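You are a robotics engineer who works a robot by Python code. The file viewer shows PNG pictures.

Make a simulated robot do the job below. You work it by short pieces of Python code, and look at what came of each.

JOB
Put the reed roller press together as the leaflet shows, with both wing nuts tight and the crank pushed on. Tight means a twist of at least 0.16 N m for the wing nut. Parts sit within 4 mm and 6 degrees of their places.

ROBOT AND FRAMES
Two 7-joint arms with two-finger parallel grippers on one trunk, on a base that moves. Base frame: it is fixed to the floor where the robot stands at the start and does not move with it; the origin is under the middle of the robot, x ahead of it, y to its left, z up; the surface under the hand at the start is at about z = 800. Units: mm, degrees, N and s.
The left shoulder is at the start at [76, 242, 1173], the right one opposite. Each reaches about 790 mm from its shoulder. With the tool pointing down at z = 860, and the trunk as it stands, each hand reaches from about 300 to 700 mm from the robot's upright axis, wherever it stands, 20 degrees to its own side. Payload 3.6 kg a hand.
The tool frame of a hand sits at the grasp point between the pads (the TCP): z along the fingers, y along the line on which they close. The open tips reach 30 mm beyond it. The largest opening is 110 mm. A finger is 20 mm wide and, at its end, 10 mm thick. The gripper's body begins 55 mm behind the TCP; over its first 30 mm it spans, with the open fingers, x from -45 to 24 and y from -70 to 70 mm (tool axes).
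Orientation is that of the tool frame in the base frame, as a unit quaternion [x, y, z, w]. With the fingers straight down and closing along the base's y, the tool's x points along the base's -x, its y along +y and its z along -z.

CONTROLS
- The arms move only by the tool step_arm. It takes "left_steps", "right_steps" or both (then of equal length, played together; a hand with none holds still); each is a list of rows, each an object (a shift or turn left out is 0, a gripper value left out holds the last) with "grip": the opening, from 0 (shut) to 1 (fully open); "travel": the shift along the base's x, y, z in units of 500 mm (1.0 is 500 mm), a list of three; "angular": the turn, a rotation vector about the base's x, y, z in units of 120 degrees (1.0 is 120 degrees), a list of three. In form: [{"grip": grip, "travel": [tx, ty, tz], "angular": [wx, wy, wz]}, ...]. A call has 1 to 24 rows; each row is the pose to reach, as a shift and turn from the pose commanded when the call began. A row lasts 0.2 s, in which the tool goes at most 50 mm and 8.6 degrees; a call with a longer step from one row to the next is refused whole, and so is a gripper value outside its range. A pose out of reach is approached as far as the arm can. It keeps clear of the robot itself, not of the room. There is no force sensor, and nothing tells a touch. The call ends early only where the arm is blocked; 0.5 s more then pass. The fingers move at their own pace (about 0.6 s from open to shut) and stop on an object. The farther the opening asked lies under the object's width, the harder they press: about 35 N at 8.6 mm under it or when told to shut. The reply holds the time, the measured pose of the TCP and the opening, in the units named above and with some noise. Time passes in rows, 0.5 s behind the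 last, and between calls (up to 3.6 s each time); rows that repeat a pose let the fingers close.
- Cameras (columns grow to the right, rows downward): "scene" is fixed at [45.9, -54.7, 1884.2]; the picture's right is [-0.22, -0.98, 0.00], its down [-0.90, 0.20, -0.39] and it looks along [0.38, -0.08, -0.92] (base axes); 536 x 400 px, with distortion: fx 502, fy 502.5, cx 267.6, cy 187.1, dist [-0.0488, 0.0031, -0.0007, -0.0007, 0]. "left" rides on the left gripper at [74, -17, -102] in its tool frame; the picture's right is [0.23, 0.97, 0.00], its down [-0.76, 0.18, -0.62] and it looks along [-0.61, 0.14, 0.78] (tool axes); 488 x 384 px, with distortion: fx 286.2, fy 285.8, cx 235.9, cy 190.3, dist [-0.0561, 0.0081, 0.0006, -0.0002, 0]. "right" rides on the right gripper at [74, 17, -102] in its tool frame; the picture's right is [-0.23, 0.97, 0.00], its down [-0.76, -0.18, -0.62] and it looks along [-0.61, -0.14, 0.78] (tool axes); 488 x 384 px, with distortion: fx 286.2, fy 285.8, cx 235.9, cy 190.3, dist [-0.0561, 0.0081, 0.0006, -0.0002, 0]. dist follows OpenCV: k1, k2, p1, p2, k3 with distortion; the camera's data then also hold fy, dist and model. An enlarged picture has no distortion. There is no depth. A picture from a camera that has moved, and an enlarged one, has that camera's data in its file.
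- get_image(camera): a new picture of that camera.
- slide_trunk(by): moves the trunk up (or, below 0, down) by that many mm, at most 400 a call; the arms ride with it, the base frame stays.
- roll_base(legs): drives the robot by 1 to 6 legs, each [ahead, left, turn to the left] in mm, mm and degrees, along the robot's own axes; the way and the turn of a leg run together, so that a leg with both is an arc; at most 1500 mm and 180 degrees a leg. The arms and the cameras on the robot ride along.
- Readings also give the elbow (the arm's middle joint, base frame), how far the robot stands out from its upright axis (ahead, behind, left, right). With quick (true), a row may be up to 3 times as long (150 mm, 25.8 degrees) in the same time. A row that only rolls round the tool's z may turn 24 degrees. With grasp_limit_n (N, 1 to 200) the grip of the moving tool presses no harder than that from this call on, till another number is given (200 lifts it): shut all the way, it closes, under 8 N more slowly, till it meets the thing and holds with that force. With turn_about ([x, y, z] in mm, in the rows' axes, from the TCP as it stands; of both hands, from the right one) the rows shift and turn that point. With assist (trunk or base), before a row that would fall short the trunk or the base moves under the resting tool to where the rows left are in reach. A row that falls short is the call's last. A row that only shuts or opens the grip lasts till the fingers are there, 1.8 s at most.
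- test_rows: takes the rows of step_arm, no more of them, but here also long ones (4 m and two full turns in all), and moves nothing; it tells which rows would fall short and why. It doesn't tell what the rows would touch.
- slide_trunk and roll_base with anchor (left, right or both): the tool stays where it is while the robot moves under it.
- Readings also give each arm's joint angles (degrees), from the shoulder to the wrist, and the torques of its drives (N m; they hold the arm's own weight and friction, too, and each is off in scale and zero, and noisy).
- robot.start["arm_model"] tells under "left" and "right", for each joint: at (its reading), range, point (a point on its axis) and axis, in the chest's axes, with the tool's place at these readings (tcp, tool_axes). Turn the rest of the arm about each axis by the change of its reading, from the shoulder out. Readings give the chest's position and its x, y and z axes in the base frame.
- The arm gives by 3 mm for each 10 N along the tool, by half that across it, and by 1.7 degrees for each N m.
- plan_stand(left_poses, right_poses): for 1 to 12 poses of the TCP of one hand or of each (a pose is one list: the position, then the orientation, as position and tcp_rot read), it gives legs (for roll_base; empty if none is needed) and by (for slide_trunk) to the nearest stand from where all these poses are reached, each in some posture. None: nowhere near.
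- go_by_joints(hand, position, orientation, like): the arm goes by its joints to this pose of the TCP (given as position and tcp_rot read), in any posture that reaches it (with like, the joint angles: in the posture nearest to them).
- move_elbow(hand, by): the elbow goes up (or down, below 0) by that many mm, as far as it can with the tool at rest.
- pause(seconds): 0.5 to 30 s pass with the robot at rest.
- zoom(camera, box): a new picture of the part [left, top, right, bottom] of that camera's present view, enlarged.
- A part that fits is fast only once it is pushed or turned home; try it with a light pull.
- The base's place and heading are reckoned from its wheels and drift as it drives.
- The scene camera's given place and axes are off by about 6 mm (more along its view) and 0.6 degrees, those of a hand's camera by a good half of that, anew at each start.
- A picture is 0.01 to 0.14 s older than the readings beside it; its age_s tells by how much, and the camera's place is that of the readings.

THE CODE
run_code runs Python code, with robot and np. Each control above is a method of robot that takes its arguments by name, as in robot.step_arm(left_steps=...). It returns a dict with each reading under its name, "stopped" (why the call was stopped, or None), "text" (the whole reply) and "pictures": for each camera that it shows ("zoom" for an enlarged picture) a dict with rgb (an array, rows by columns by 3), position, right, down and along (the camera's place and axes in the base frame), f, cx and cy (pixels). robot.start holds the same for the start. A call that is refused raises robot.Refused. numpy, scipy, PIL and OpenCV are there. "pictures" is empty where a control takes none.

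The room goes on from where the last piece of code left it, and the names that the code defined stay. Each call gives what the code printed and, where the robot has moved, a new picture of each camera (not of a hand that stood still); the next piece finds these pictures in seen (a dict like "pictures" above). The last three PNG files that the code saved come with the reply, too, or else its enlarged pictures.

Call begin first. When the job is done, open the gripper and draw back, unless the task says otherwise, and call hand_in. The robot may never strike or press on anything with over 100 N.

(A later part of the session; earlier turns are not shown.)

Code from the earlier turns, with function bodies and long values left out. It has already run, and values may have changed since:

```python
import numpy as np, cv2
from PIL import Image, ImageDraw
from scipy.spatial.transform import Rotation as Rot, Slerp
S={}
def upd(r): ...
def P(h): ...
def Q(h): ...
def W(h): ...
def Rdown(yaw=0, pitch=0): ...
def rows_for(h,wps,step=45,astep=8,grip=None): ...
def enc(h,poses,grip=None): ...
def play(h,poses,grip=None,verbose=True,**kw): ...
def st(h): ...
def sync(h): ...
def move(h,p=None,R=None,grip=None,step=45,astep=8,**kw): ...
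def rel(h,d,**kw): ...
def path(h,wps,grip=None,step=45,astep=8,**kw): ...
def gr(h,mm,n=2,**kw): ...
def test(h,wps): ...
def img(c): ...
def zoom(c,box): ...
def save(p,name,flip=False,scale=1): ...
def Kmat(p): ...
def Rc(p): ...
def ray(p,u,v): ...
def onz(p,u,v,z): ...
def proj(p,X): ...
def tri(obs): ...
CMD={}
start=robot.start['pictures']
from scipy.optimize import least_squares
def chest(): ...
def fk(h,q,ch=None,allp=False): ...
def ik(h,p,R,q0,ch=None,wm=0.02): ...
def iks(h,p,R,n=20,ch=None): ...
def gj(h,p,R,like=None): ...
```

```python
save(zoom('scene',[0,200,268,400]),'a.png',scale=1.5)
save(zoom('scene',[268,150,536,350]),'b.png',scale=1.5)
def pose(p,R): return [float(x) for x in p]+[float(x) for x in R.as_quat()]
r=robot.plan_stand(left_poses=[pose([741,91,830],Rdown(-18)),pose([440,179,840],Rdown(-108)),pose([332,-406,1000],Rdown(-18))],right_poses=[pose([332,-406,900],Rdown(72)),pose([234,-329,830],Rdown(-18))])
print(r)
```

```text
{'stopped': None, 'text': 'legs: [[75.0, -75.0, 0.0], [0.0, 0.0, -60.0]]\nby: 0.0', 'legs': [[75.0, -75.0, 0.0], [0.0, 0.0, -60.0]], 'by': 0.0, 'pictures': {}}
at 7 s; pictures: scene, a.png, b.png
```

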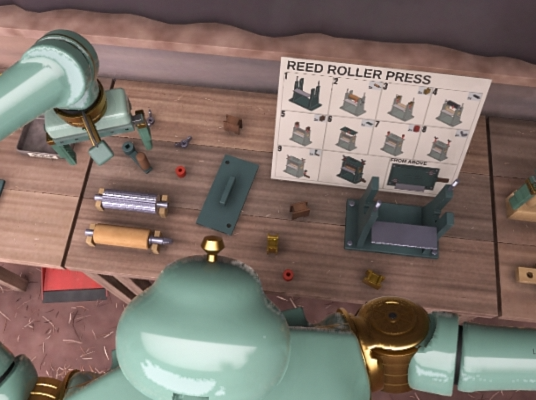

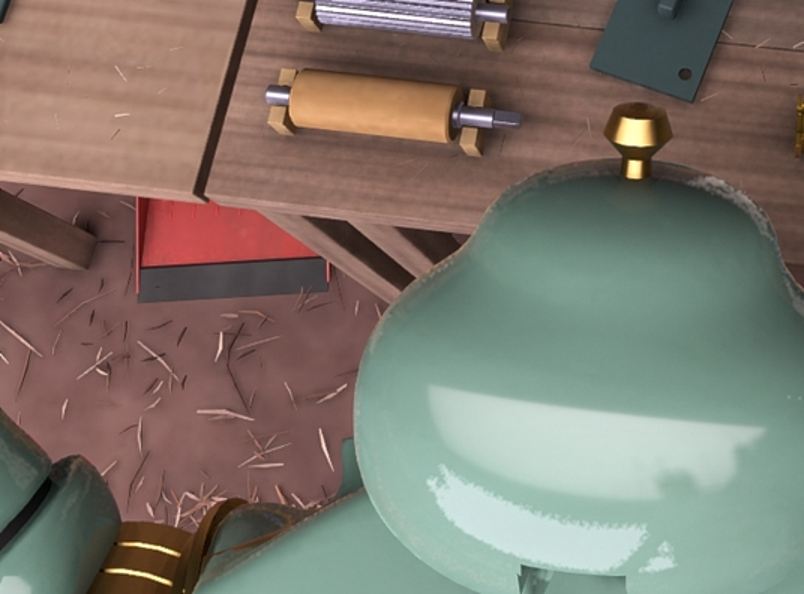

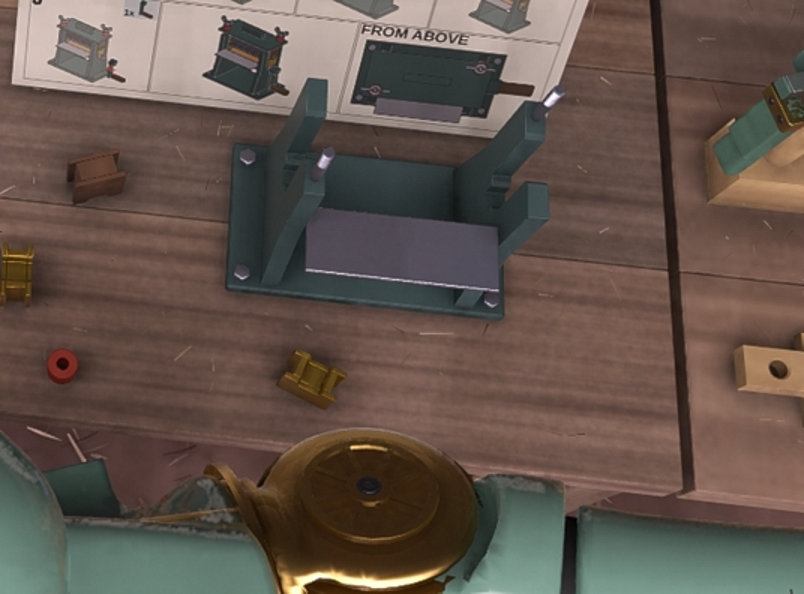

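```python
test('left',[([330,100,1100],Rdown(0,-35))])
r=move('left',[330,100,1100],Rdown(0,-35))
save(img('left'),'a.png',flip=True,scale=2)
```

```text
left hand would fall short: row 1 (row 1: joint 5 at its end (1 is at the shoulder); short by 148.0 mm and 33.0 degrees; another posture of the arm reaches the last pose; with assist the robot looks for a place from which the rows are in reach)
large err 149.3301376146154 t: 7.5
left_position: [448.7, 101.2, 1190.6]
left_tcp_rot: [-0.001, 1.0, -0.001, -0.019]
left_gripper_width: 110.3
left_joint angles: [127.7, 26.5, -89.9, 93.4, 163.7, -126.9, 115.0]
left_joint torques: [14.07, -0.63, 7.52, -2.57, 0.13, -0.11, -0.1]
left_elbow: [335.4, 353.6, 1312.0]
left hand out of reach, approached as far as the arm can: row 1 (row 1: joint 5 at its end (1 is at the shoulder); short by 20.0 mm and 5.0 degrees)
right_position: [250.6, -599.8, 1119.7]
right_tcp_rot: [0.0, 1.0, 0.0, -0.001]
right_gripper_width: 110.2
right_joint angles: [63.0, 120.5, -47.7, 102.6, -110.6, 118.1, 130.0]
right_joint torques: [0.62, 8.16, 6.94, -1.19, 0.11, -0.08, -0.01]
right_elbow: [-23.4, -519.6, 1271.9]
left joints allow a turn about the tool's z of: [290.0, -70.0]
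trunk travel left (down, up): [-289.0, 474.0]
robot x, y, heading: [-0.8, -0.8, 0.0]
stands out: [513.0, 274.0, 416.0, 670.0]
chest position: [56.1, -0.1, 1175.6]
chest axes: [[0.9876, 0.0001, -0.1572], [-0.0001, 1.0, 0.0002], [0.1572, -0.0002, 0.9876]]
left pos [ 448.7  101.2 1190.6] err [118.7   1.2  90.6] rot err [ -0.1 -32.8   0.1] w 110.3 J [ 127.7   26.5  -89.9   93.4  163.7 -126.9  115. ]
at 7 s; pictures: scene, left, a.png
```

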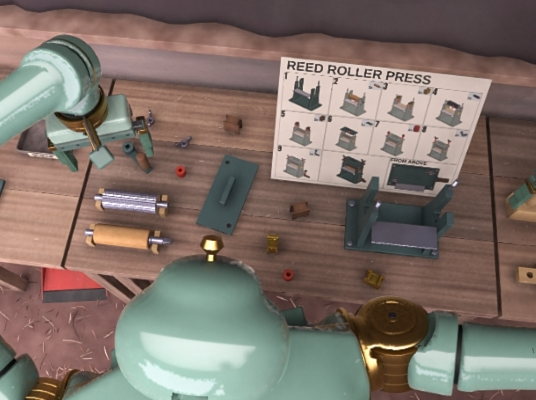

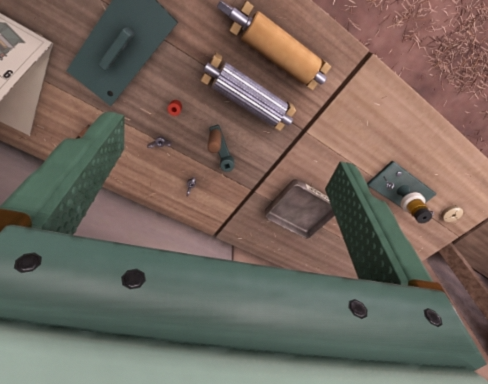

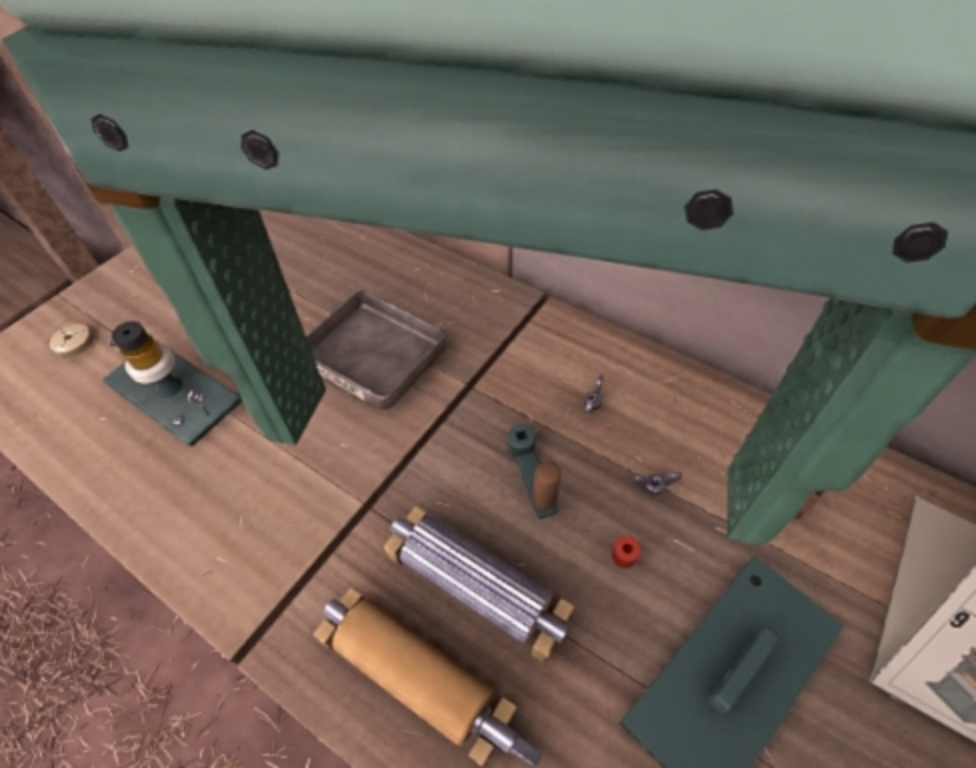

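```python
class Short(Exception): pass
def play(h,poses,grip=None,verbose=True,check=True,**kw):
    i=0
    while i<len(poses):
        n=min(24,len(poses)-i)
        while n>1 and max(np.degrees((R*CMD[h][1].inv()).magnitude()) for p,R in poses[i:i+n])>118: n-=1
        ch=poses[i:i+n]; rows=enc(h,ch,grip)
        if check and (np.linalg.norm(ch[-1][0]-CMD[h][0])>15 or (ch[-1][1]*CMD[h][1].inv()).magnitude()>0.08):
            t=robot.test_rows(**{h+'_steps':rows})['text']
            if 'would fall short' in t: raise Short(t)
        r=upd(robot.step_arm(**{h+'_steps':rows},**kw)); S['text']=r['text']
        i+=n
        if r['stopped'] or 'out of reach' in r['text']:
            print(r['text']); sync(h); raise Short(str(r['stopped']))
        CMD[h]=(ch[-1][0].copy(),ch[-1][1])
    if verbose: st(h)
    return r
sync('left')
qs=iks('left',[380,100,1080],Rdown(0,-35))
```

```text
[ 114.5   27.   -99.    96.9  -86.6  123.3 -152.6] margin 19.0 elbow [ 357.   357.5 1246.1]
at 7 s; pictures: none, as the robot has not moved
```

```python
gj('left',[380,100,1100],Rdown(0,-35),like=qs[0])
save(img('left'),'a.png',flip=True,scale=2)
```

```text
left pos [ 380.    99.  1098.8] err [ 0.  -1.  -1.2] rot err [-0.   0.3 -0.1] w 110.3 J [ 118.1   26.8  -99.4   96.3  -84.4  125.3 -153.9]
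at 13 s; pictures: scene, left, a.png
```

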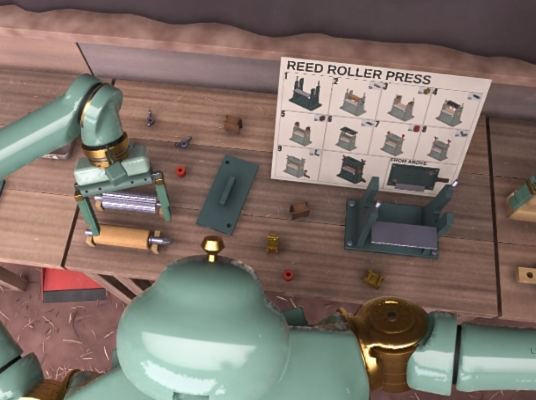

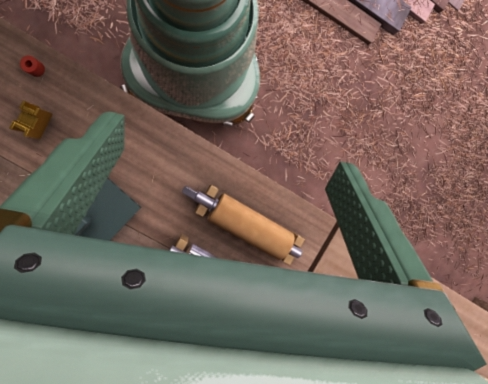

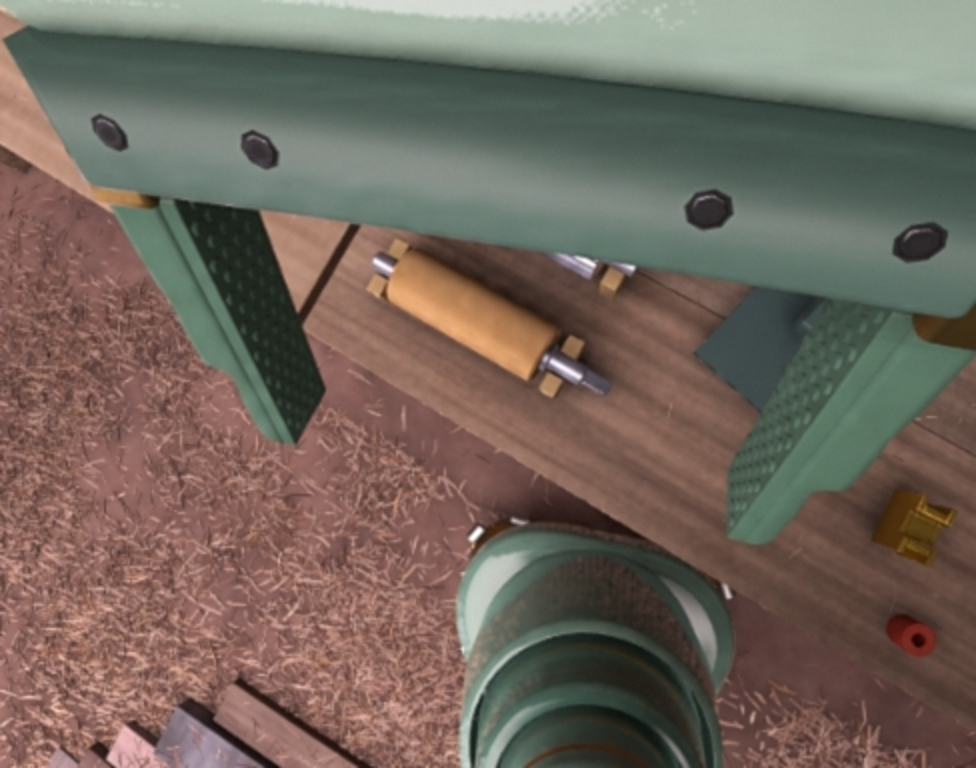

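```python
pr=seen['right'] if 'right' in seen else img('right')
pr=img('right')
try:
    move('left',[420,200,1100],Rdown(0,0))
except Short as e: print(e)
try:
    move('right',[380,-330,1120],Rdown(0,0))
except Short as e: print(e)
for i in range(5):
    p=img('left'); print(p['position'],np.round(p['right'],4).tolist(),np.round(p['along'],4).tolist())
```

```text
left pos [ 420.   199.  1098.9] err [ 0.  -1.  -1.1] rot err [-0.1 -0.1  0. ] w 110.3 J [ 127.1   48.  -100.3  116.8 -104.9  111.2 -148.8]
right pos [ 381.6 -328.9 1118.7] err [ 1.6  1.1 -1.3] rot err [-0.1  0.1  0. ] w 110.2 J [  94.1   68.8  -56.   121.5 -142.6  156.4  168.4]
[ 345.8  182.9 1200.9] [-0.2272, 0.9738, -0.0005] [0.6087, 0.1416, -0.7807]
[ 345.8  182.9 1200.9] [-0.2272, 0.9738, -0.0005] [0.6087, 0.1416, -0.7807]
[ 345.8  182.9 1200.9] [-0.2272, 0.9738, -0.0005] [0.6087, 0.1416, -0.7807]
[ 345.8  182.9 1200.9] [-0.2272, 0.9738, -0.0005] [0.6087, 0.1416, -0.7807]
[ 345.8  182.9 1200.9] [-0.2272, 0.9738, -0.0005] [0.6087, 0.1416, -0.7807]
at 17 s; pictures: scene, right, left
```

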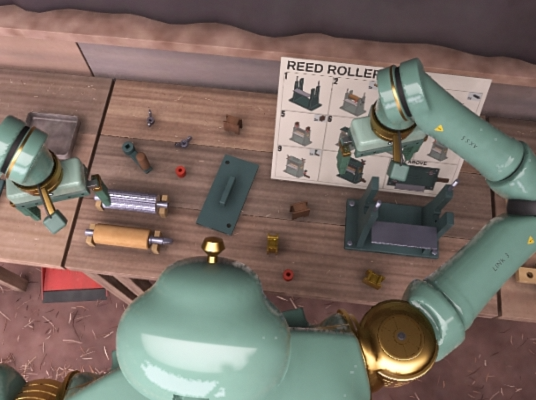

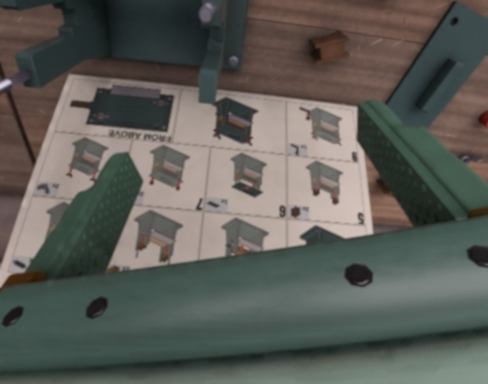

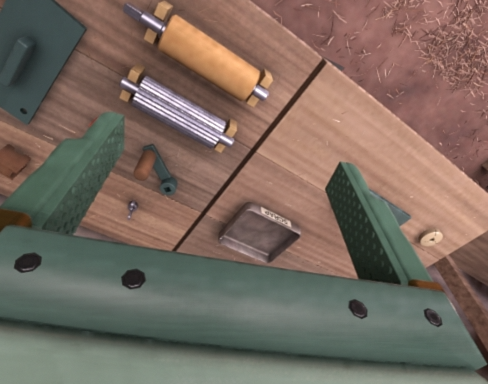

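```python
r=upd(robot.roll_base(legs=[[0,0,-18],[0,-190,0]])); print(r['text'])
for i in range(6):
    r=upd(robot.pause(seconds=0.5)); print(P('left'),S['left_tcp_rot'],P('right'),S['robot x, y, heading'],S['left_joint torques'],W('left'))
```

```text
t: 20.0
left_position: [401.7, -129.3, 1100.0]
left_tcp_rot: [0.165, 0.986, 0.0, 0.001]
left_gripper_width: 110.3
left_joint angles: [125.8, 48.0, -99.4, 116.6, -106.0, 111.9, -149.0]
left_joint torques: [12.5, -2.51, 7.78, -1.43, -0.06, -0.06, -0.06]
left_elbow: [356.8, 156.8, 1267.8]
right_position: [191.9, -615.6, 1118.2]
right_tcp_rot: [0.166, 0.986, 0.0, -0.001]
right_gripper_width: 110.2
right_joint angles: [94.0, 68.9, -55.8, 121.5, -142.4, 156.3, 168.4]
right_joint torques: [8.77, 0.98, 6.19, -0.49, 0.17, -0.08, -0.03]
right_elbow: [-30.4, -745.8, 1177.3]
trunk travel left (down, up): [-289.0, 475.0]
robot x, y, heading: [-60.9, -181.2, -19.0]
stands out: [477.0, 295.0, 520.0, 598.0]
chest position: [-6.0, -200.6, 1175.3]
chest axes: [[0.9334, -0.3221, -0.1584], [0.3263, 0.9453, 0.0006], [0.1495, -0.0523, 0.9874]]
[ 401.2 -130.7 1098.9] [0.165, 0.986, 0.0, 0.001] [ 192.8 -615.6 1118.7] [-60.8, -180.8, -19.0] [12.61, -2.34, 8.21, -1.85, -0.04, -0.07, -0.06] 110.3
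[ 401.2 -130.6 1098.9] [0.165, 0.986, 0.0, 0.001] [ 192.9 -615.4 1118.7] [-60.8, -180.7, -19.0] [12.48, -2.49, 8.06, -1.75, -0.03, -0.06, 0.01] 110.3
[ 401.2 -130.6 1098.9] [0.165, 0.986, 0.0, 0.001] [ 192.9 -615.5 1118.7] [-60.8, -180.8, -19.0] [12.63, -2.02, 7.98, -1.63, -0.01, -0.09, -0.01] 110.3
[ 401.2 -130.6 1098.9] [0.165, 0.986, 0.0, 0.001] [ 192.9 -615.5 1118.7] [-60.8, -180.8, -19.0] [12.0, -2.28, 8.0, -1.5, 0.06, -0.01, -0.03] 110.3
[ 401.2 -130.6 1098.9] [0.165, 0.986, 0.0, 0.001] [ 192.9 -615.5 1118.7] [-60.8, -180.8, -19.0] [12.33, -2.33, 7.68, -1.77, 0.01, -0.05, -0.04] 110.3
[ 401.2 -130.6 1098.9] [0.165, 0.986, 0.0, 0.001] [ 192.9 -615.5 1118.7] [-60.8, -180.8, -19.0] [12.7, -2.38, 7.96, -2.04, 0.03, -0.06, -0.01] 110.3
at 23 s; pictures: scene, right, left
```

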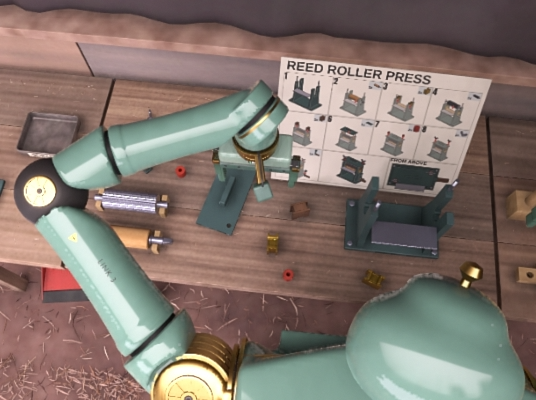

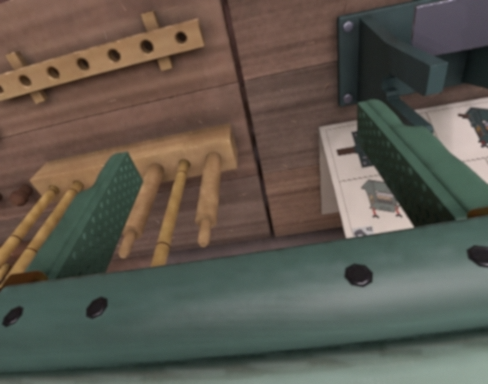

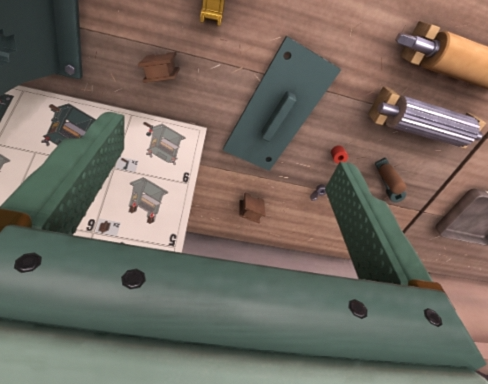

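```python
wf = r'''
TW={'R':Rot.from_euler('z',-18,degrees=True),'t':np.zeros(3)}   # X_base = R*X_w + t
def b2w(X): return TW['R'].inv().apply(np.array(X,float)-TW['t'])
def w2b(X): return TW['R'].apply(np.array(X,float))+TW['t']
def P(h): return b2w(S[h+'_position'])
def Q(h): return TW['R'].inv()*Rot.from_quat(S[h+'_tcp_rot'])
def chest():
    return b2w(S['chest position']), TW['R'].inv().as_matrix()@np.array(S['chest axes'],float).T
def enc(h,poses,grip=None):
    p0,R0=CMD[h]; out=[]
    for p,R in poses:
        o={'travel':[float(x) for x in TW['R'].apply(p-p0)/500],'angular':[float(x) for x in TW['R'].apply(np.degrees((R*R0.inv()).as_rotvec()))/120]}
        if grip is not None: o['grip']=float(grip)
        out.append(o)
    return out
DELTA={'left':np.zeros(6),'right':np.zeros(6),'scene':np.zeros(6)}
def setcam(q,d=None):
    d=DELTA[q['cam']] if d is None else d
    R0=q['R0']; R=Rot.from_rotvec(np.radians(d[3:6])).as_matrix()@R0
    q['position']=q['p0']+R0.T@d[:3]; q['right'],q['down'],q['along']=R
    return q
def cv(p,c):
    q=dict(p); q['cam']=c
    q['p0']=b2w(p['position']); q['R0']=Rc(p)@TW['R'].as_matrix()
    if c!='scene': q['tcp']=(P(c),Q(c)); q['w']=W(c)
    return setcam(q)
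def img(c): return cv(upd(robot.get_image(camera=c))['pictures'][c],c)
def zoom(c,box): return cv(upd(robot.zoom(camera=c,box=[int(round(b)) for b in box]))['pictures']['zoom'],c)
def gj(h,p,R,like=None):
    kw={} if like is None else {'like':[float(x) for x in like]}
    r=upd(robot.go_by_joints(hand=h,position=[float(x) for x in w2b(p)],orientation=[float(x) for x in (TW['R']*R).as_quat()],**kw))
    if r['stopped']: print(r['text'])
    sync(h); st(h); return r
def zat(c,X,half=40,base=None):
    b=base or img(c); u,v=proj(b,X)[0]; H,Wd=b['rgb'].shape[:2]
    hv=half*H/Wd
    u=np.clip(u,half,Wd-half); v=np.clip(v,hv,H-hv)
    return zoom(c,[u-half,v-hv,u+half,v+hv])
'''
open('wf.py','w').write(wf); exec(wf)
sync('left');sync('right');st('left');st('right')
sc=img('scene');pl=img('left');pr2=img('right')
s0r=cv(start['right'],'right'); s0l=cv(start['left'],'left'); prw=pr
print('stud R',tri([(sc,457,182),(s0r,31,111)]))
print('stud L',tri([(sc,379,203),(s0r,152,70)]))
print('leaf BL',tri([(sc,272,178),(s0r,293,114),(pl,206,127)]))
print('leaf TR',tri([(sc,492,79),(s0r,20,253)]))
print('plate corner',tri([(sc,197,222),(pl,339,67),(s0r,394,56)]))
print('rod',tri([(pr2,204,243),(pr2,204,243)]) if 0 else '', onz(pr2,237,168,830), onz(pr2,204,45,830))
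```

```text
left pos [ 421.9   -0.2 1098.9] err [0. 0. 0.] rot err [0. 0. 0.] w 110.3 J [ 125.8   48.   -99.4  116.6 -106.   111.9 -149. ]
right pos [ 373.7 -525.8 1118.7] err [0. 0. 0.] rot err [0. 0. 0.] w 110.2 J [  94.    68.9  -55.8  121.5 -142.4  156.3  168.4]
stud R (array([ 451.5, -344.9, 1057.2]), [0.77, 0.77])
stud L (array([ 391.7, -202.5, 1077.5]), [3.11, 3.11])
leaf BL (array([524. , -11.5, 844.3]), [7.95, 3.94, 6.77])
leaf TR (array([ 659.5, -415.8, 1087.6]), [3.32, 3.32])
plate corner (array([419.6, 156.5, 790.7]), [3.22, 9.36, 7.55])
rod  [ 555.7 -570.2  830. ] [ 364.9 -564.8  830. ]
at 23 s; pictures: none, as the robot has not moved
```

```python
CAMP={'left':np.array([74,-17,-102.]),'right':np.array([74,17,-102.])}
def camrot(h):
    p=img(h); return p['R0']@p['tcp'][1].as_matrix()   # tool->cam
CR={h:camrot(h) for h in ['left','right']}
def lookpose(h,X,dist,R,px=(236,100)):
    d=np.array([(px[0]-235.9)/286,(px[1]-190.3)/286,1.]);d/=np.linalg.norm(d)
    w=R.apply(CR[h].T@d); c=np.array(X,float)-w*dist
    return c-R.apply(CAMP[h])
def RR(yaw=0,pitch=0,roll=0):
    return Rot.from_euler('z',yaw,degrees=True)*Rot.from_euler('y',-pitch,degrees=True)*Rot.from_euler('x',roll,degrees=True)*Rot.from_quat([0,1,0,0])
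VIEWS=[]
def shot(h,tag,boxes=([114,0,358,192],)):
    upd(robot.pause(seconds=0.5))
    pid=len(set(v['pid'] for v in VIEWS))
    for b in boxes:
        z=zoom(h,b); z['pid']=pid; z['tag']=tag; z['box']=b; VIEWS.append(z)
    return z
quad=([114,0,236,96],[236,0,358,96],[114,96,236,192],[236,96,358,192])
T0=[520,190,800]
for yaw,pit,rol,d in [(0,0,0,330),(0,-20,0,330),(0,15,0,330),(35,0,0,330),(70,0,0,330),(100,-10,0,330),(45,-15,15,300),(15,-10,-15,300),(15,-10,20,380),(0,-5,0,260)]:
    R=RR(yaw,pit,rol);p=lookpose('left',T0,d,R)
    print(yaw,pit,rol,p)
    try:
        move('left',p,R); shot('left','calL',quad)
    except Short as e: print('skip',str(e)[:150])
Image.fromarray(np.vstack([np.hstack([v['rgb'] for v in VIEWS[-4:-2]]),np.hstack([v['rgb'] for v in VIEWS[-2:]])])).save('a.png')
```

```text
0 0 0 [ 479.3  180.4 1006.3]
t: 24.8
left_position: [509.7, 22.2, 1012.2]
left_tcp_rot: [0.156, 0.988, 0.001, -0.001]
left_gripper_width: 110.3
left_joint angles: [145.2, 56.7, -146.5, 102.7, -93.9, 84.3, -172.7]
left_joint torques: [11.57, -7.13, 8.14, -1.41, -0.14, -0.21, 0.01]
left_elbow: [314.3, 216.4, 1285.2]
left hand out of reach, approached as far as the arm can: row 5 (row 5: joint 3, 7 at its end (1 is at the shoulder); short by 6.0 mm and 0.0 degrees)
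right_position: [192.0, -615.6, 1119.2]
right_tcp_rot: [0.166, 0.986, -0.001, -0.001]
right_gripper_width: 110.2
right_joint angles: [93.9, 68.7, -55.2, 121.4, -143.5, 157.7, 167.3]
right_joint torques: [8.51, 0.97, 6.19, -0.51, 0.12, -0.14, 0.0]
right_elbow: [-28.2, -744.5, 1176.5]
left joints allow a turn about the tool's z of: [0.0, -340.0]
trunk travel left (down, up): [-289.0, 475.0]
robot x, y, heading: [-60.8, -180.7, -19.0]
stands out: [519.0, 295.0, 571.0, 597.0]
chest position: [-6.4, -198.1, 1174.7]
chest axes: [[0.9333, -0.3217, -0.1594], [0.3259, 0.9454, -0.0002], [0.1508, -0.0517, 0.9872]]
skip None
0 -20 0 [ 552.3  180.4 1007.8]
skip left hand would fall short: row 1, 2, 3 (row 1: joint 3, 7 at its end (1 is at the shoulder); short by 25.0 mm and 7.0 degrees; another posture of the
0 15 0 [427.3 180.4 988.7]
left pos [425.6 181.  986.1] err [-1.7  0.6 -2.6] rot err [-0.2 -0.   0.1] w 110.3 J [ 149.6   80.6 -144.2  126.2 -121.7   84.6 -159.2]
35 0 0 [ 492.2  158.8 1006.3]
left pos [ 490.9  156.6 1002.2] err [-1.3 -2.2 -4.1] rot err [-0.2 -0.1  0. ] w 110.3 J [ 126.9   60.1 -123.2  101.5 -106.6   94.5 -136.1]
70 0 0 [ 515.1  148.5 1006.3]
left pos [ 512.7  146.9 1002.3] err [-2.4 -1.6 -4. ] rot err [-0.2  0.2  0.1] w 110.3 J [ 122.8   56.2 -119.1   95.9 -106.7   95.7 -102.6]
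100 -10 0 [ 530.2  187.5 1010.2]
left pos [ 530.1  186.4 1007. ] err [-0.1 -1.1 -3.2] rot err [ 0.2 -0.1  0.1] w 110.3 J [ 118.7   61.4 -114.1   86.9 -100.3   93.8  -85.1]
45 -15 15 [568.1 163.  972.4]
left pos [566.5 159.5 970.3] err [-1.5 -3.5 -2.1] rot err [-0.  -0.   0.2] w 110.3 J [ 111.    32.5 -126.3   50.9  -97.5  116.8 -164.2]
15 -10 -15 [510.3 228.  976.7]
skip left hand would fall short: row 4, 5 (row 4: joint 7 at its end (1 is at the shoulder); short by 11.0 mm and 5.0 degrees; another posture of the arm r
15 -10 20 [ 529.6   89.7 1039.6]
left pos [ 528.9   88.5 1036.5] err [-0.6 -1.2 -3.1] rot err [-0.1 -0.1 -0.3] w 110.3 J [ 126.2   30.6 -128.1   79.7 -105.1  116.4 -167.4]
0 -5 0 [516.  186.  941.8]
skip left hand would fall short: row 4 (row 4: joint 3, 7 at its end (1 is at the shoulder); short by 22.0 mm and 4.0 degrees; another posture of the arm r
at 37 s; pictures: scene, left, a.png
```

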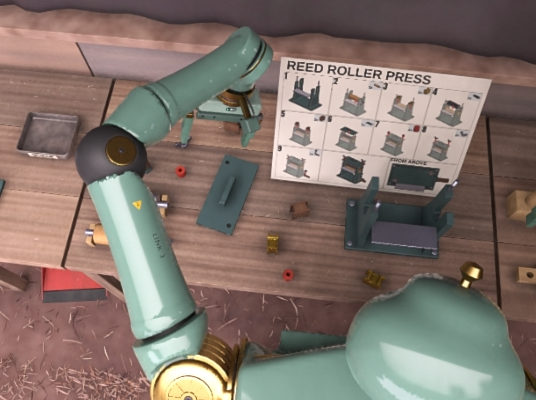

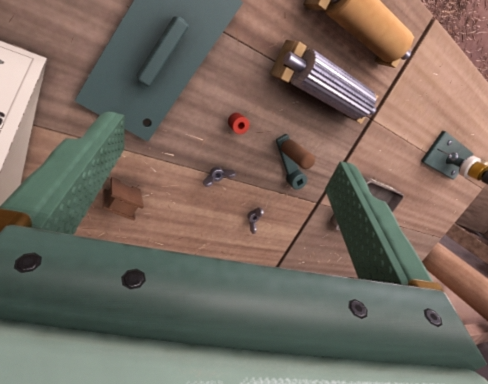

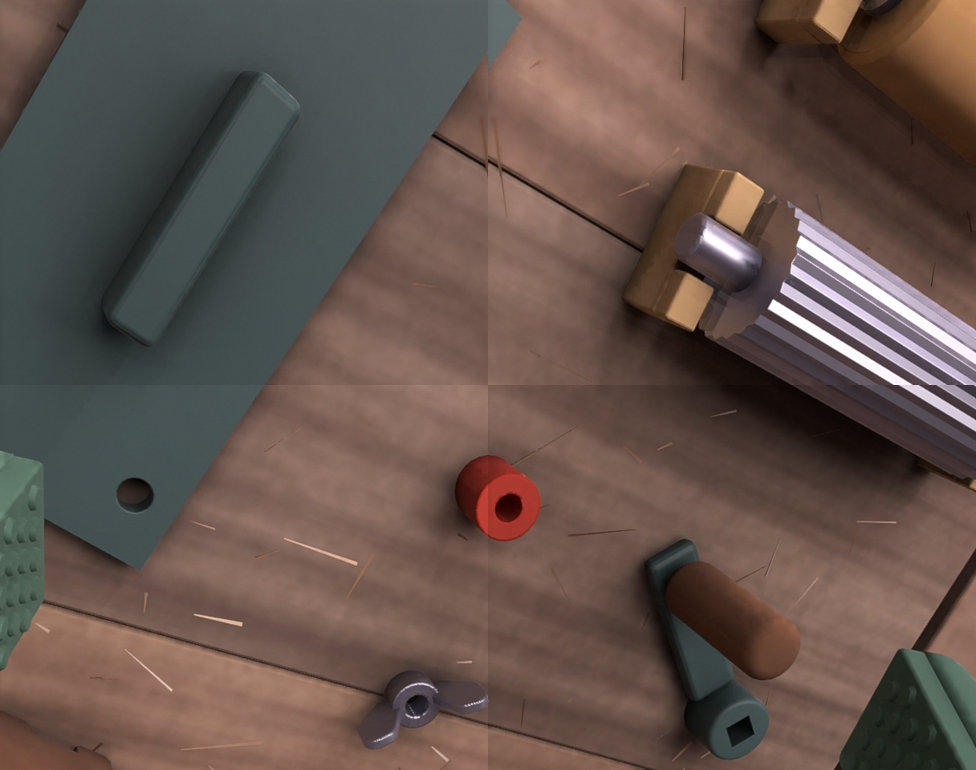

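```python
move('left',[480,120,1080],RR(0,0,10))
qs=iks('left',[480,150,1080],RR(-30,-10))
```

```text
left pos [ 478.1  118.4 1077.1] err [-1.9 -1.6 -2.9] rot err [-0.1 -0.3 -0.3] w 110.3 J [ 139.6   50.4 -126.6  105.4 -107.9  106.4 -167.3]
[ 141.6  -23.   133.6   95.4 -115.8  -83.5  -50.2] margin 0.0 elbow [ 308.6  -54.9 1357.8]
[-36.2 131.8  42.7  95.4 -95.8 106.5 149.3] margin 15.0 elbow [ 256.5  267.9 1314.3]
[ 122.3   56.2 -104.9   95.4 -122.2  129.8  142.3] margin 30.0 elbow [ 267.5  292.1 1243.4]
[ -38.4  130.4   46.4   95.4  151.3 -109.3   39.4] margin 13.0 elbow [ 257.6  272.7 1305.3]
[ 123.    56.1 -105.9   95.4  151.4 -129.    55.4] margin 13.0 elbow [ 267.1  291.7 1245.5]
[143.5 -21.3 136.7  95.4  13.9  81.4  84.6] margin 2.0 elbow [ 305.2  -46.9 1366.3]
at 38 s; pictures: scene, left
```

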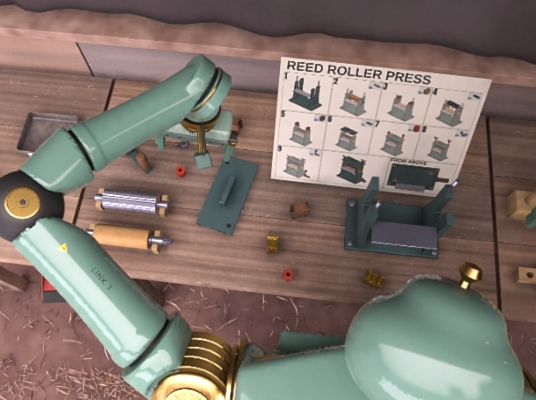

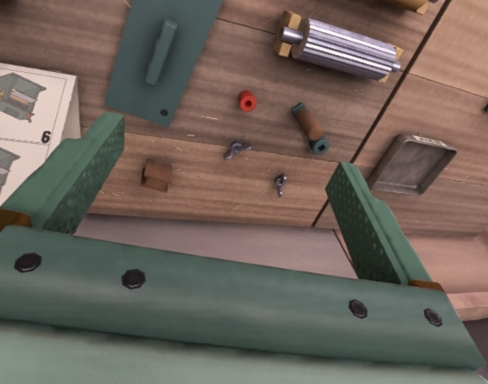

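```python
gj('left',[480,150,1080],RR(-30,-10),like=[122,56,-105,95,-122,130,142])
for yaw,pit,rol,d in [(-30,-10,0,330),(-60,0,0,330),(-100,-15,0,330),(-70,-25,-15,300),(-40,10,15,330),(-45,-10,-20,380),(-30,-5,0,260)]:
    R=RR(yaw,pit,rol);p=lookpose('left',T0,d,R)
    print(yaw,pit,rol,p)
    try:
        move('left',p,R); shot('left','calL',quad)
    except Short as e: print('skip',str(e)[:150])
```

```text
left pos [ 478.6  149.7 1079.6] err [0. 0. 0.] rot err [0. 0. 0.] w 110.3 J [ 120.8   56.7 -102.4   95.4 -124.2  131.8  141.4]
-30 -10 0 [ 511.5  183.8 1010.2]
left pos [ 511.9  183.8 1010.8] err [ 0.3 -0.   0.6] rot err [ 0.3  0.3 -0.4] w 110.3 J [ 110.9   56.  -102.5   86.8 -125.   121.4  139.1]
-60 0 0 [ 491.3  220.4 1006.3]
left pos [ 492.   221.5 1005.4] err [ 0.7  1.1 -0.9] rot err [ 0.  -0.5 -0.3] w 110.3 J [ 108.4   68.7  -99.4   95.6 -121.4  108.   112.7]
-100 -15 0 [ 508.1  177.8 1009.8]
left pos [ 509.   177.7 1008.8] err [ 0.9 -0.1 -1. ] rot err [ 0.   0.  -0.6] w 110.3 J [ 113.9   58.3 -107.6  100.3 -132.3  112.1   84.7]
-70 -25 -15 [572.6 160.  970.5]
left pos [573.8 160.5 972.4] err [1.2 0.4 1.9] rot err [ 0.1 -0.1 -0.3] w 110.3 J [ 104.6   27.1 -116.1   47.4 -127.1  130.5   83.5]
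-40 10 15 [422.9 189.7 986.7]
left pos [424.2 190.6 987.7] err [1.3 0.9 1. ] rot err [ 0.6 -0.2 -0.4] w 110.3 J [  96.2   84.2  -89.5  128.4 -137.4   96.3  158.6]
-45 -10 -20 [ 561.5  252.8 1048.8]
left pos [ 563.6  252.1 1049.4] err [ 2.1 -0.7  0.6] rot err [ 0.  -0.5 -0.4] w 110.3 J [ 108.2   32.9 -115.3   22.2 -123.7  145.8   67.2]
-30 -5 0 [514.5 188.6 941.8]
left pos [515.5 185.7 942.9] err [ 0.9 -2.9  1.1] rot err [ 0.2 -0.3 -0.6] w 110.3 J [  96.3   58.8  -94.1   88.8 -125.7  107.3  146.4]
at 57 s; pictures: scene, left, 153_zoom.png, 154_zoom.png, 155_zoom.png
```

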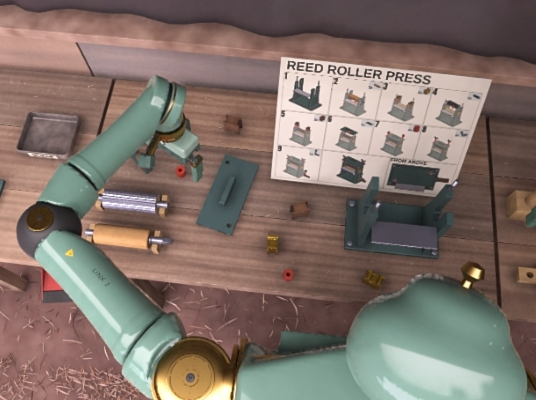

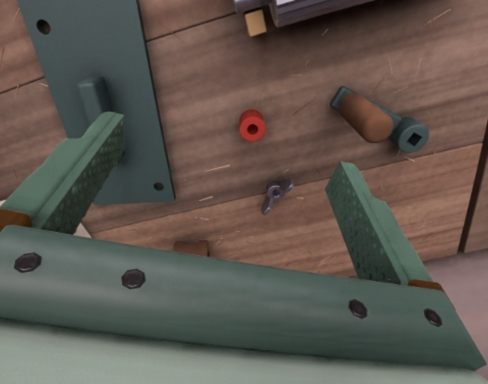

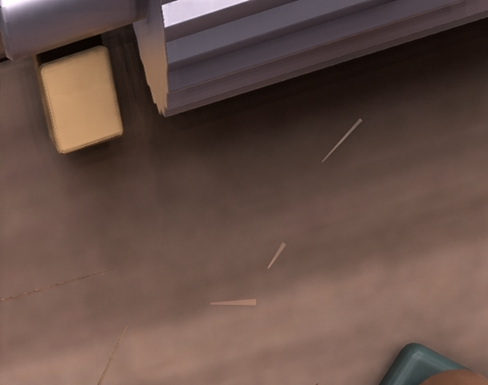

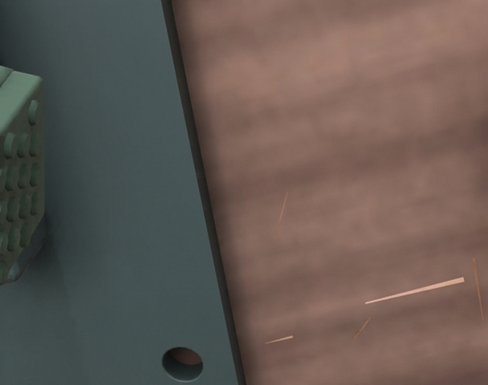

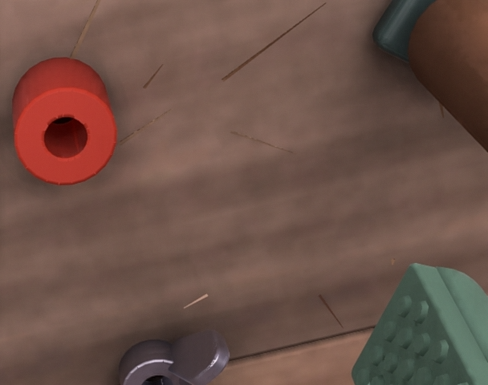

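```python
orth = r'''
def ortho(vs,z,ur,vr,res=0.25):
    # picture: up=+u, left=+v ; pixel (col,row) -> u=ur[1]-row*res, v=vr[1]-col*res
    if isinstance(vs,dict): vs=[vs]
    us=ur[1]-np.arange(int((ur[1]-ur[0])/res))*res; ws=vr[1]-np.arange(int((vr[1]-vr[0])/res))*res
    U,V=np.meshgrid(us,ws,indexing='ij'); X=np.stack([U,V,np.full_like(U,z)],-1)
    return sample(vs,X)
def sample(vs,X):
    if isinstance(vs,dict): vs=[vs]
    out=np.zeros(X.shape[:2]+(3,),np.uint8); idx=-np.ones(X.shape[:2],int)
    for i,p in enumerate(vs):
        Xc=(X-p['position'])@Rc(p).T
        x=Xc[...,0]/Xc[...,2];y=Xc[...,1]/Xc[...,2]
        if 'dist' in p:
            k1,k2,p1,p2,k3=p['dist'];r2=x*x+y*y;s=1+k1*r2+k2*r2*r2
            x,y=x*s+2*p1*x*y+p2*(r2+2*x*x),y*s+p1*(r2+2*y*y)+2*p2*x*y
        mx=(x*p['f']+p['cx']).astype(np.float32);my=(y*p.get('fy',p['f'])+p['cy']).astype(np.float32)
        H,Wd=p['rgb'].shape[:2]
        m=(mx>=0)&(mx<=Wd-1)&(my>=0)&(my<=H-1)&(Xc[...,2]>0)
        im=cv2.remap(p['rgb'],mx,my,cv2.INTER_CUBIC,borderMode=cv2.BORDER_REPLICATE)
        out[m]=im[m];idx[m]=i
    return out,idx
def byp(tag=None):
    d={}
    for v in VIEWS:
        if tag is None or v['tag']==tag: d.setdefault(v['pid'],[]).append(v)
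    return d
def pj(p,X):
    Xc=(np.atleast_2d(X)-p['position'])@np.array([p['right'],p['down'],p['along']]).T
    return np.stack([Xc[:,0]/Xc[:,2]*p['f']+p['cx'],Xc[:,1]/Xc[:,2]*p.get('fy',p['f'])+p['cy']],1)
'''
open('orth.py','w').write(orth); exec(orth)
G=byp('calL'); print(len(G))
ims=[ortho(G[k],800,(400,700),(40,340),1.0)[0] for k in list(G)[:12]]
Image.fromarray(np.vstack([np.hstack(ims[i:i+4]) for i in (0,4,8)])).save('a.png')
```

```text
13
at 57 s; pictures: a.png
```

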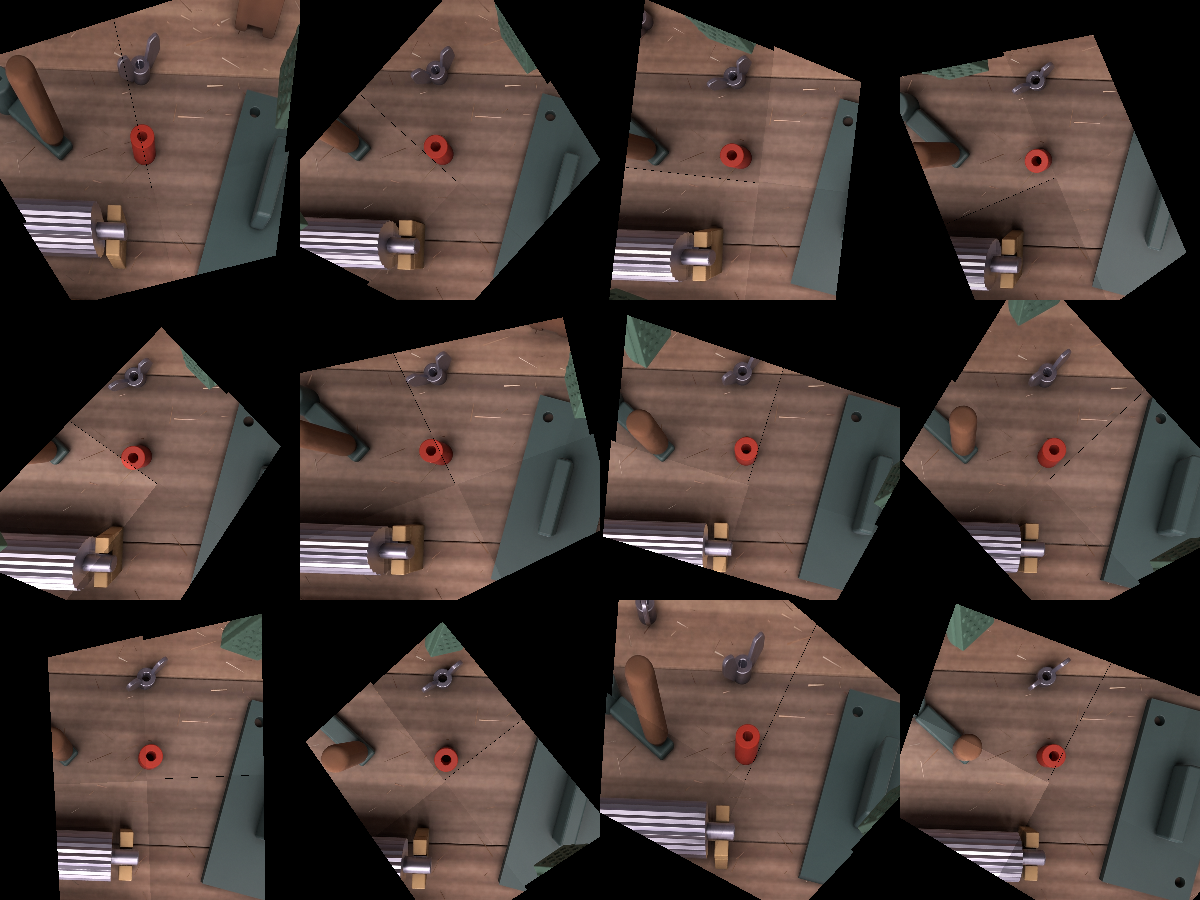

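```python
cal = r'''
from scipy import ndimage as ndi
def prep(vs,z,ur,vr,res):
    im,idx=ortho(vs,z,ur,vr,res)
    f=im.astype(np.float32)+1
    r,g,b=f[...,0],f[...,1],f[...,2]
    wood=(r/g>1.1)&(r/g<1.65)&(g/b>0.95)&(g/b<1.42)
    bad=ndi.binary_opening(~wood,iterations=3)
    gr_=np.log(f.mean(-1)+10); hp=np.zeros_like(gr_); ok=np.zeros(gr_.shape,bool)
    for i in np.unique(idx):
        if i<0: continue
        m=(idx==i).astype(np.float32)
        a=cv2.GaussianBlur(gr_*m,(0,0),0.35/res)/(cv2.GaussianBlur(m,(0,0),0.35/res)+1e-6)
        c=cv2.GaussianBlur(gr_*m,(0,0),1.5/res)/(cv2.GaussianBlur(m,(0,0),1.5/res)+1e-6)
        hp+=(a-c)*m; ok|=m>0
    ok=ndi.binary_closing(ok,iterations=2)
    ok&=~ndi.binary_dilation(bad&(idx>=0),iterations=int(4/res))
    hp*=ok
    return dict(hp=hp.astype(np.float32),ok=ok,idx=idx,vs=vs,z=z,ur=ur,vr=vr,res=res)
def o2w(o,c,r): return np.array([o['ur'][1]-r*o['res'],o['vr'][1]-c*o['res'],o['z']])
def match(A,B,search=15,half=7,thr=0.75,nmax=80):
    res=A['res'];h=int(half/res);s=int(search/res)
    if 'kp' not in A:
        m=ndi.binary_erosion(A['ok'],np.ones((3,3)),iterations=h).astype(np.uint8)
        k=cv2.goodFeaturesToTrack(A['hp'],nmax,0.01,int(8/res),mask=m,blockSize=int(3/res))
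        A['kp']=[] if k is None else k[:,0].astype(int)
    out=[];H,Wd=A['hp'].shape
    Bp=np.pad(B['hp'],h+s+1)
    for c,r in A['kp']:
        if c<h or r<h or c>=Wd-h or r>=H-h: continue
        t=A['hp'][r-h:r+h+1,c-h:c+h+1]
        w=Bp[r+1:r+2*(h+s)+2,c+1:c+2*(h+s)+2]
        if np.abs(w).max()==0: continue
        n=cv2.matchTemplate(w+np.random.default_rng(0).normal(0,1e-4,w.shape).astype(np.float32),t,cv2.TM_CCOEFF_NORMED)
        j,i=np.unravel_index(n.argmax(),n.shape)
        if n[j,i]<thr or min(i,j)<1 or max(i,j)>2*s-1: continue
        n2=n.copy();k=int(2.0/res);n2[max(0,j-k):j+k+1,max(0,i-k):i+k+1]=0
        if n2.max()>n[j,i]-0.04: continue
        z=n[j-1:j+2,i-1:i+2]
        g=np.array([(z[1,2]-z[1,0])/2,(z[2,1]-z[0,1])/2]);hxy=(z[2,2]+z[0,0]-z[0,2]-z[2,0])/4
        Hs=np.array([[z[1,2]+z[1,0]-2*z[1,1],hxy],[hxy,z[2,1]+z[0,1]-2*z[1,1]]])
        d=np.clip(-np.linalg.lstsq(Hs,g,rcond=None)[0],-1,1)
        c2,r2=c+i-s+d[0],r+j-s+d[1]
        ci,ri=int(round(c2)),int(round(r2))
        if not(0<=ci<Wd and 0<=ri<H) or B['idx'][ri,ci]<0 or A['idx'][r,c]<0: continue
        out.append((A['vs'][A['idx'][r,c]],o2w(A,c,r),B['vs'][B['idx'][ri,ci]],o2w(B,c2,r2)))
    return out
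def packm(M):
    D={}
    for s,(iv,ix) in zip('ab',[(0,1),(2,3)]):
        D['d'+s]=np.array([Rc(m[iv])@(m[ix]-m[iv]['position']) for m in M])
        D['R'+s]=np.array([m[iv]['R0'] for m in M]);D['p'+s]=np.array([m[iv]['p0'] for m in M])
        D['c'+s]=np.array([m[iv]['cam'] for m in M]);D['i'+s]=np.array([m[iv]['pid'] for m in M])
    return D
def hit(D,s,dl,z,fs=0):
    X=np.zeros((len(D['d'+s]),3))
    for c,d in dl.items():
        m=D['c'+s]==c
        if not m.any(): continue
        dc=D['d'+s][m]*np.array([1+fs,1+fs,1])
        w=np.einsum('nji,nj->ni',D['R'+s][m],dc@Rot.from_rotvec(np.radians(d[3:6])).as_matrix())
        o=D['p'+s][m]+np.einsum('nji,j->ni',D['R'+s][m],d[:3])
        X[m]=o+w*((z-o[:,2])/w[:,2])[:,None]
    return X
'''
open('cal.py','w').write(cal); exec(cal)
import time
ZT=800.
for it,srch in enumerate([18,3]):
    t0=time.time()
    O={k:prep(G[k],ZT,(380,720),(20,360),0.35) for k in G}
    M=[]
    for a in O:
        for b in O:
            if a<b: M+=match(O[a],O[b],search=srch)
    D=packm(M)
    def f(x): return (hit(D,'a',{'left':x[:6]},x[6])-hit(D,'b',{'left':x[:6]},x[6]))[:,:2].ravel()
    s=least_squares(f,np.r_[DELTA['left'],ZT],loss='soft_l1',f_scale=0.5); s=least_squares(f,s.x,loss='cauchy',f_scale=0.4)
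    e=np.linalg.norm(f(s.x).reshape(-1,2),axis=1)
    print(len(M),np.round(s.x,2).tolist(),np.percentile(e,[25,50,75,90]).round(2).tolist(),time.time()-t0)
    DELTA['left']=s.x[:6];ZT=s.x[6]
    for v in VIEWS:setcam(v)
```

```text
991 [1.44, -1.07, -6.29, -0.05, 0.14, 0.06, 801.52] [0.97, 1.43, 1.91, 2.37] 21.131326913833618
1055 [1.41, -0.82, -6.32, -0.1, 0.1, 0.14, 801.39] [0.94, 1.38, 1.87, 2.19] 21.28199076652527
at 57 s; pictures: none, as the robot has not moved
```

```python
def f(x): return (hit(D,'a',{'left':x[:6]},x[6],x[7])-hit(D,'b',{'left':x[:6]},x[6],x[7]))[:,:2].ravel()
s=least_squares(f,np.r_[DELTA['left'],ZT,0],loss='cauchy',f_scale=0.7,x_scale=[1,1,1,.2,.2,.2,1,.005])
e=np.linalg.norm(f(s.x).reshape(-1,2),axis=1)
print(np.round(s.x,4).tolist(),np.percentile(e,[25,50,75,90]).round(2).tolist())
n=len(G)
def f2(x):
    o=x[8:].reshape(n,2)
    return np.r_[((hit(D,'a',{'left':x[:6]},x[6],x[7])-hit(D,'b',{'left':x[:6]},x[6],x[7]))[:,:2]+o[D['ia']]-o[D['ib']]).ravel(),0.1*x[8:]]
s2=least_squares(f2,np.r_[s.x,np.zeros(2*n)],loss='cauchy',f_scale=0.3,x_scale=np.r_[[1,1,1,.2,.2,.2,1,.005],np.ones(2*n)])
e=np.linalg.norm(f2(s2.x)[:-2*n].reshape(-1,2),axis=1)
print(np.round(s2.x[:8],4).tolist(),np.percentile(e,[25,50,75,90]).round(2).tolist())
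print(s2.x[8:].reshape(n,2))
for k in G:
    v=G[k][0]; p,R=v['tcp']; print(k,R.inv().apply(v['p0']-p),np.degrees(Rot.from_matrix(v['R0']@R.as_matrix()@CR['left'].T).as_rotvec()).round(2).tolist(),v['age_s'],[ (q['f'],q['cx'],q['cy']) for q in G[k]][:2])
```

```text
[1.4044, -0.9465, -4.559, -0.1261, 0.073, 0.2663, 801.6312, 0.0014] [0.94, 1.36, 1.86, 2.21]
[0.0221, 0.8469, -7.5397, 0.1466, 0.0144, 0.428, 808.0396, 0.0009] [0.11, 0.18, 0.3, 0.46]
[[ 2.8  0.7]
 [-1.8  0.1]
 [-0.3 -1.1]
 [ 0.1 -3.1]
 [-3.  -1.2]
 [-2.5  1. ]
 [-0.8  0.7]
 [ 2.2  0.3]
 [ 2.1  1.5]
 [-0.8  0.6]
 [ 3.1 -0.3]
 [-1.  -0.5]
 [ 1.3 -0. ]]
0 [  74.2  -15.7 -102.6] [0.04, 0.18, 0.03] 0.099 [(1076.8, 481.3, 743.1), (1075.9, 5.8, 742.7)]
1 [  72.2  -18.8 -101.7] [0.03, -0.01, 0.08] 0.088 [(1076.8, 481.3, 743.1), (1075.9, 5.8, 742.7)]
2 [  73.7  -18.  -102.7] [0.24, 0.01, 0.05] 0.095 [(1076.8, 481.3, 743.1), (1075.9, 5.8, 742.7)]
3 [  73.4  -17.5 -101.9] [0.04, -0.02, -0.03] 0.088 [(1076.8, 481.3, 743.1), (1075.9, 5.8, 742.7)]
4 [  72.3  -16.3 -101.9] [0.14, 0.0, -0.18] 0.095 [(1076.8, 481.3, 743.1), (1075.9, 5.8, 742.7)]
5 [  73.   -16.1 -104.7] [0.21, -0.04, 0.07] 0.089 [(1076.8, 481.3, 743.1), (1075.9, 5.8, 742.7)]
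6 [  74.3  -16.5 -102.6] [0.24, -0.13, 0.09] 0.092 [(1076.8, 481.3, 743.1), (1075.9, 5.8, 742.7)]
7 [  73.   -17.8 -102.4] [0.09, -0.08, -0.04] 0.085 [(1076.8, 481.3, 743.1), (1075.9, 5.8, 742.7)]
8 [  74.2  -16.6 -103.1] [0.28, -0.03, 0.02] 0.078 [(1076.8, 481.3, 743.1), (1075.9, 5.8, 742.7)]
9 [  75.5  -16.1 -102.2] [0.07, -0.04, 0.11] 0.07 [(1076.8, 481.3, 743.1), (1075.9, 5.8, 742.7)]
10 [  74.9  -15.4 -103.7] [0.06, -0.08, -0.03] 0.094 [(1076.8, 481.3, 743.1), (1075.9, 5.8, 742.7)]
11 [  74.7  -16.8 -103.7] [0.19, -0.12, -0.05] 0.094 [(1076.8, 481.3, 743.1), (1075.9, 5.8, 742.7)]
12 [  73.4  -17.7 -102.5] [0.08, -0.2, -0.17] 0.1 [(1076.8, 481.3, 743.1), (1075.9, 5.8, 742.7)]
at 57 s; pictures: none, as the robot has not moved
```

```python
lst=[(0,15,0,330),(35,0,0,330),(70,0,0,330),(100,-10,0,330),(45,-15,15,300),(15,-10,20,380),(-30,-10,0,330),(-60,0,0,330),(-100,-15,0,330),(-70,-25,-15,300),(-40,10,15,330),(-45,-10,-20,380),(-30,-5,0,260)]
cm={k:(lookpose('left',T0,l[3],RR(*l[:3])),RR(*l[:3])) for k,l in enumerate(lst)}
def trial(posf,rotf,groups=False):
    D2=dict(D)
    for s_ in 'ab':
        D2['p'+s_]=np.array([posf(k) for k in range(n)])[D['i'+s_]]; D2['R'+s_]=np.array([rotf(k) for k in range(n)])[D['i'+s_]]
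    def f(x):
        D3=dict(D2)
        if groups:
            for s_ in 'ab': D3['p'+s_]=D2['p'+s_]+(D['i'+s_]<6)[:,None]*x[7:10]
        return np.r_[(hit(D3,'a',{'left':x[:6]},x[6])-hit(D3,'b',{'left':x[:6]},x[6]))[:,:2].ravel(),0.01*x[7:]]
    s=least_squares(f,np.r_[np.zeros(6),ZT,0,0,0],loss='cauchy',f_scale=0.7,x_scale=[1,1,1,.2,.2,.2,1,1,1,1])
    e=np.linalg.norm(f(s.x)[:-3].reshape(-1,2),axis=1)
    print(np.round(s.x,2).tolist(),np.percentile(e,[25,50,75,90]).round(2).tolist())
pc=lambda k:G[k][0]['p0']; rc=lambda k:G[k][0]['R0']
pt=lambda k:G[k][0]['tcp'][0]+G[k][0]['tcp'][1].apply(CAMP['left']); rt=lambda k:CR['left']@G[k][0]['tcp'][1].inv().as_matrix()
pm=lambda k:cm[k][0]+cm[k][1].apply(CAMP['left']); rm=lambda k:CR['left']@cm[k][1].inv().as_matrix()
trial(pc,rc);trial(pt,rc);trial(pt,rt);trial(pc,rt);trial(pm,rm,True);trial(pm,rc,True);trial(pm,rt,True)
```

```text
[1.41, -0.93, -4.65, -0.15, 0.07, 0.26, 801.62, 0.0, 0.0, 0.0] [0.94, 1.36, 1.86, 2.2]
[-0.7, -5.37, 7.62, -0.08, -0.35, 0.64, 800.57, 0.0, 0.0, 0.0] [0.53, 0.92, 1.49, 1.98]
[-0.44, -6.27, 8.89, 0.18, -0.31, 0.54, 801.41, 0.0, 0.0, 0.0] [0.57, 1.16, 1.45, 1.69]
[2.22, -0.74, -6.87, 0.08, -0.06, 1.01, 802.76, 0.0, 0.0, 0.0] [0.93, 1.26, 1.79, 2.33]
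[0.34, -13.62, 31.7, 0.44, 0.36, -1.39, 800.55, -1.82, -3.03, -4.36] [1.5, 2.19, 3.09, 4.1]
[-3.52, -11.87, 19.86, 0.26, -0.76, 0.37, 798.99, -2.51, -2.27, -1.73] [1.06, 1.8, 3.06, 4.48]
[-1.72, -13.35, 20.8, 0.67, -0.5, -0.01, 800.19, -1.22, -1.64, -2.33] [1.06, 1.77, 2.71, 3.53]
at 57 s; pictures: none, as the robot has not moved
```

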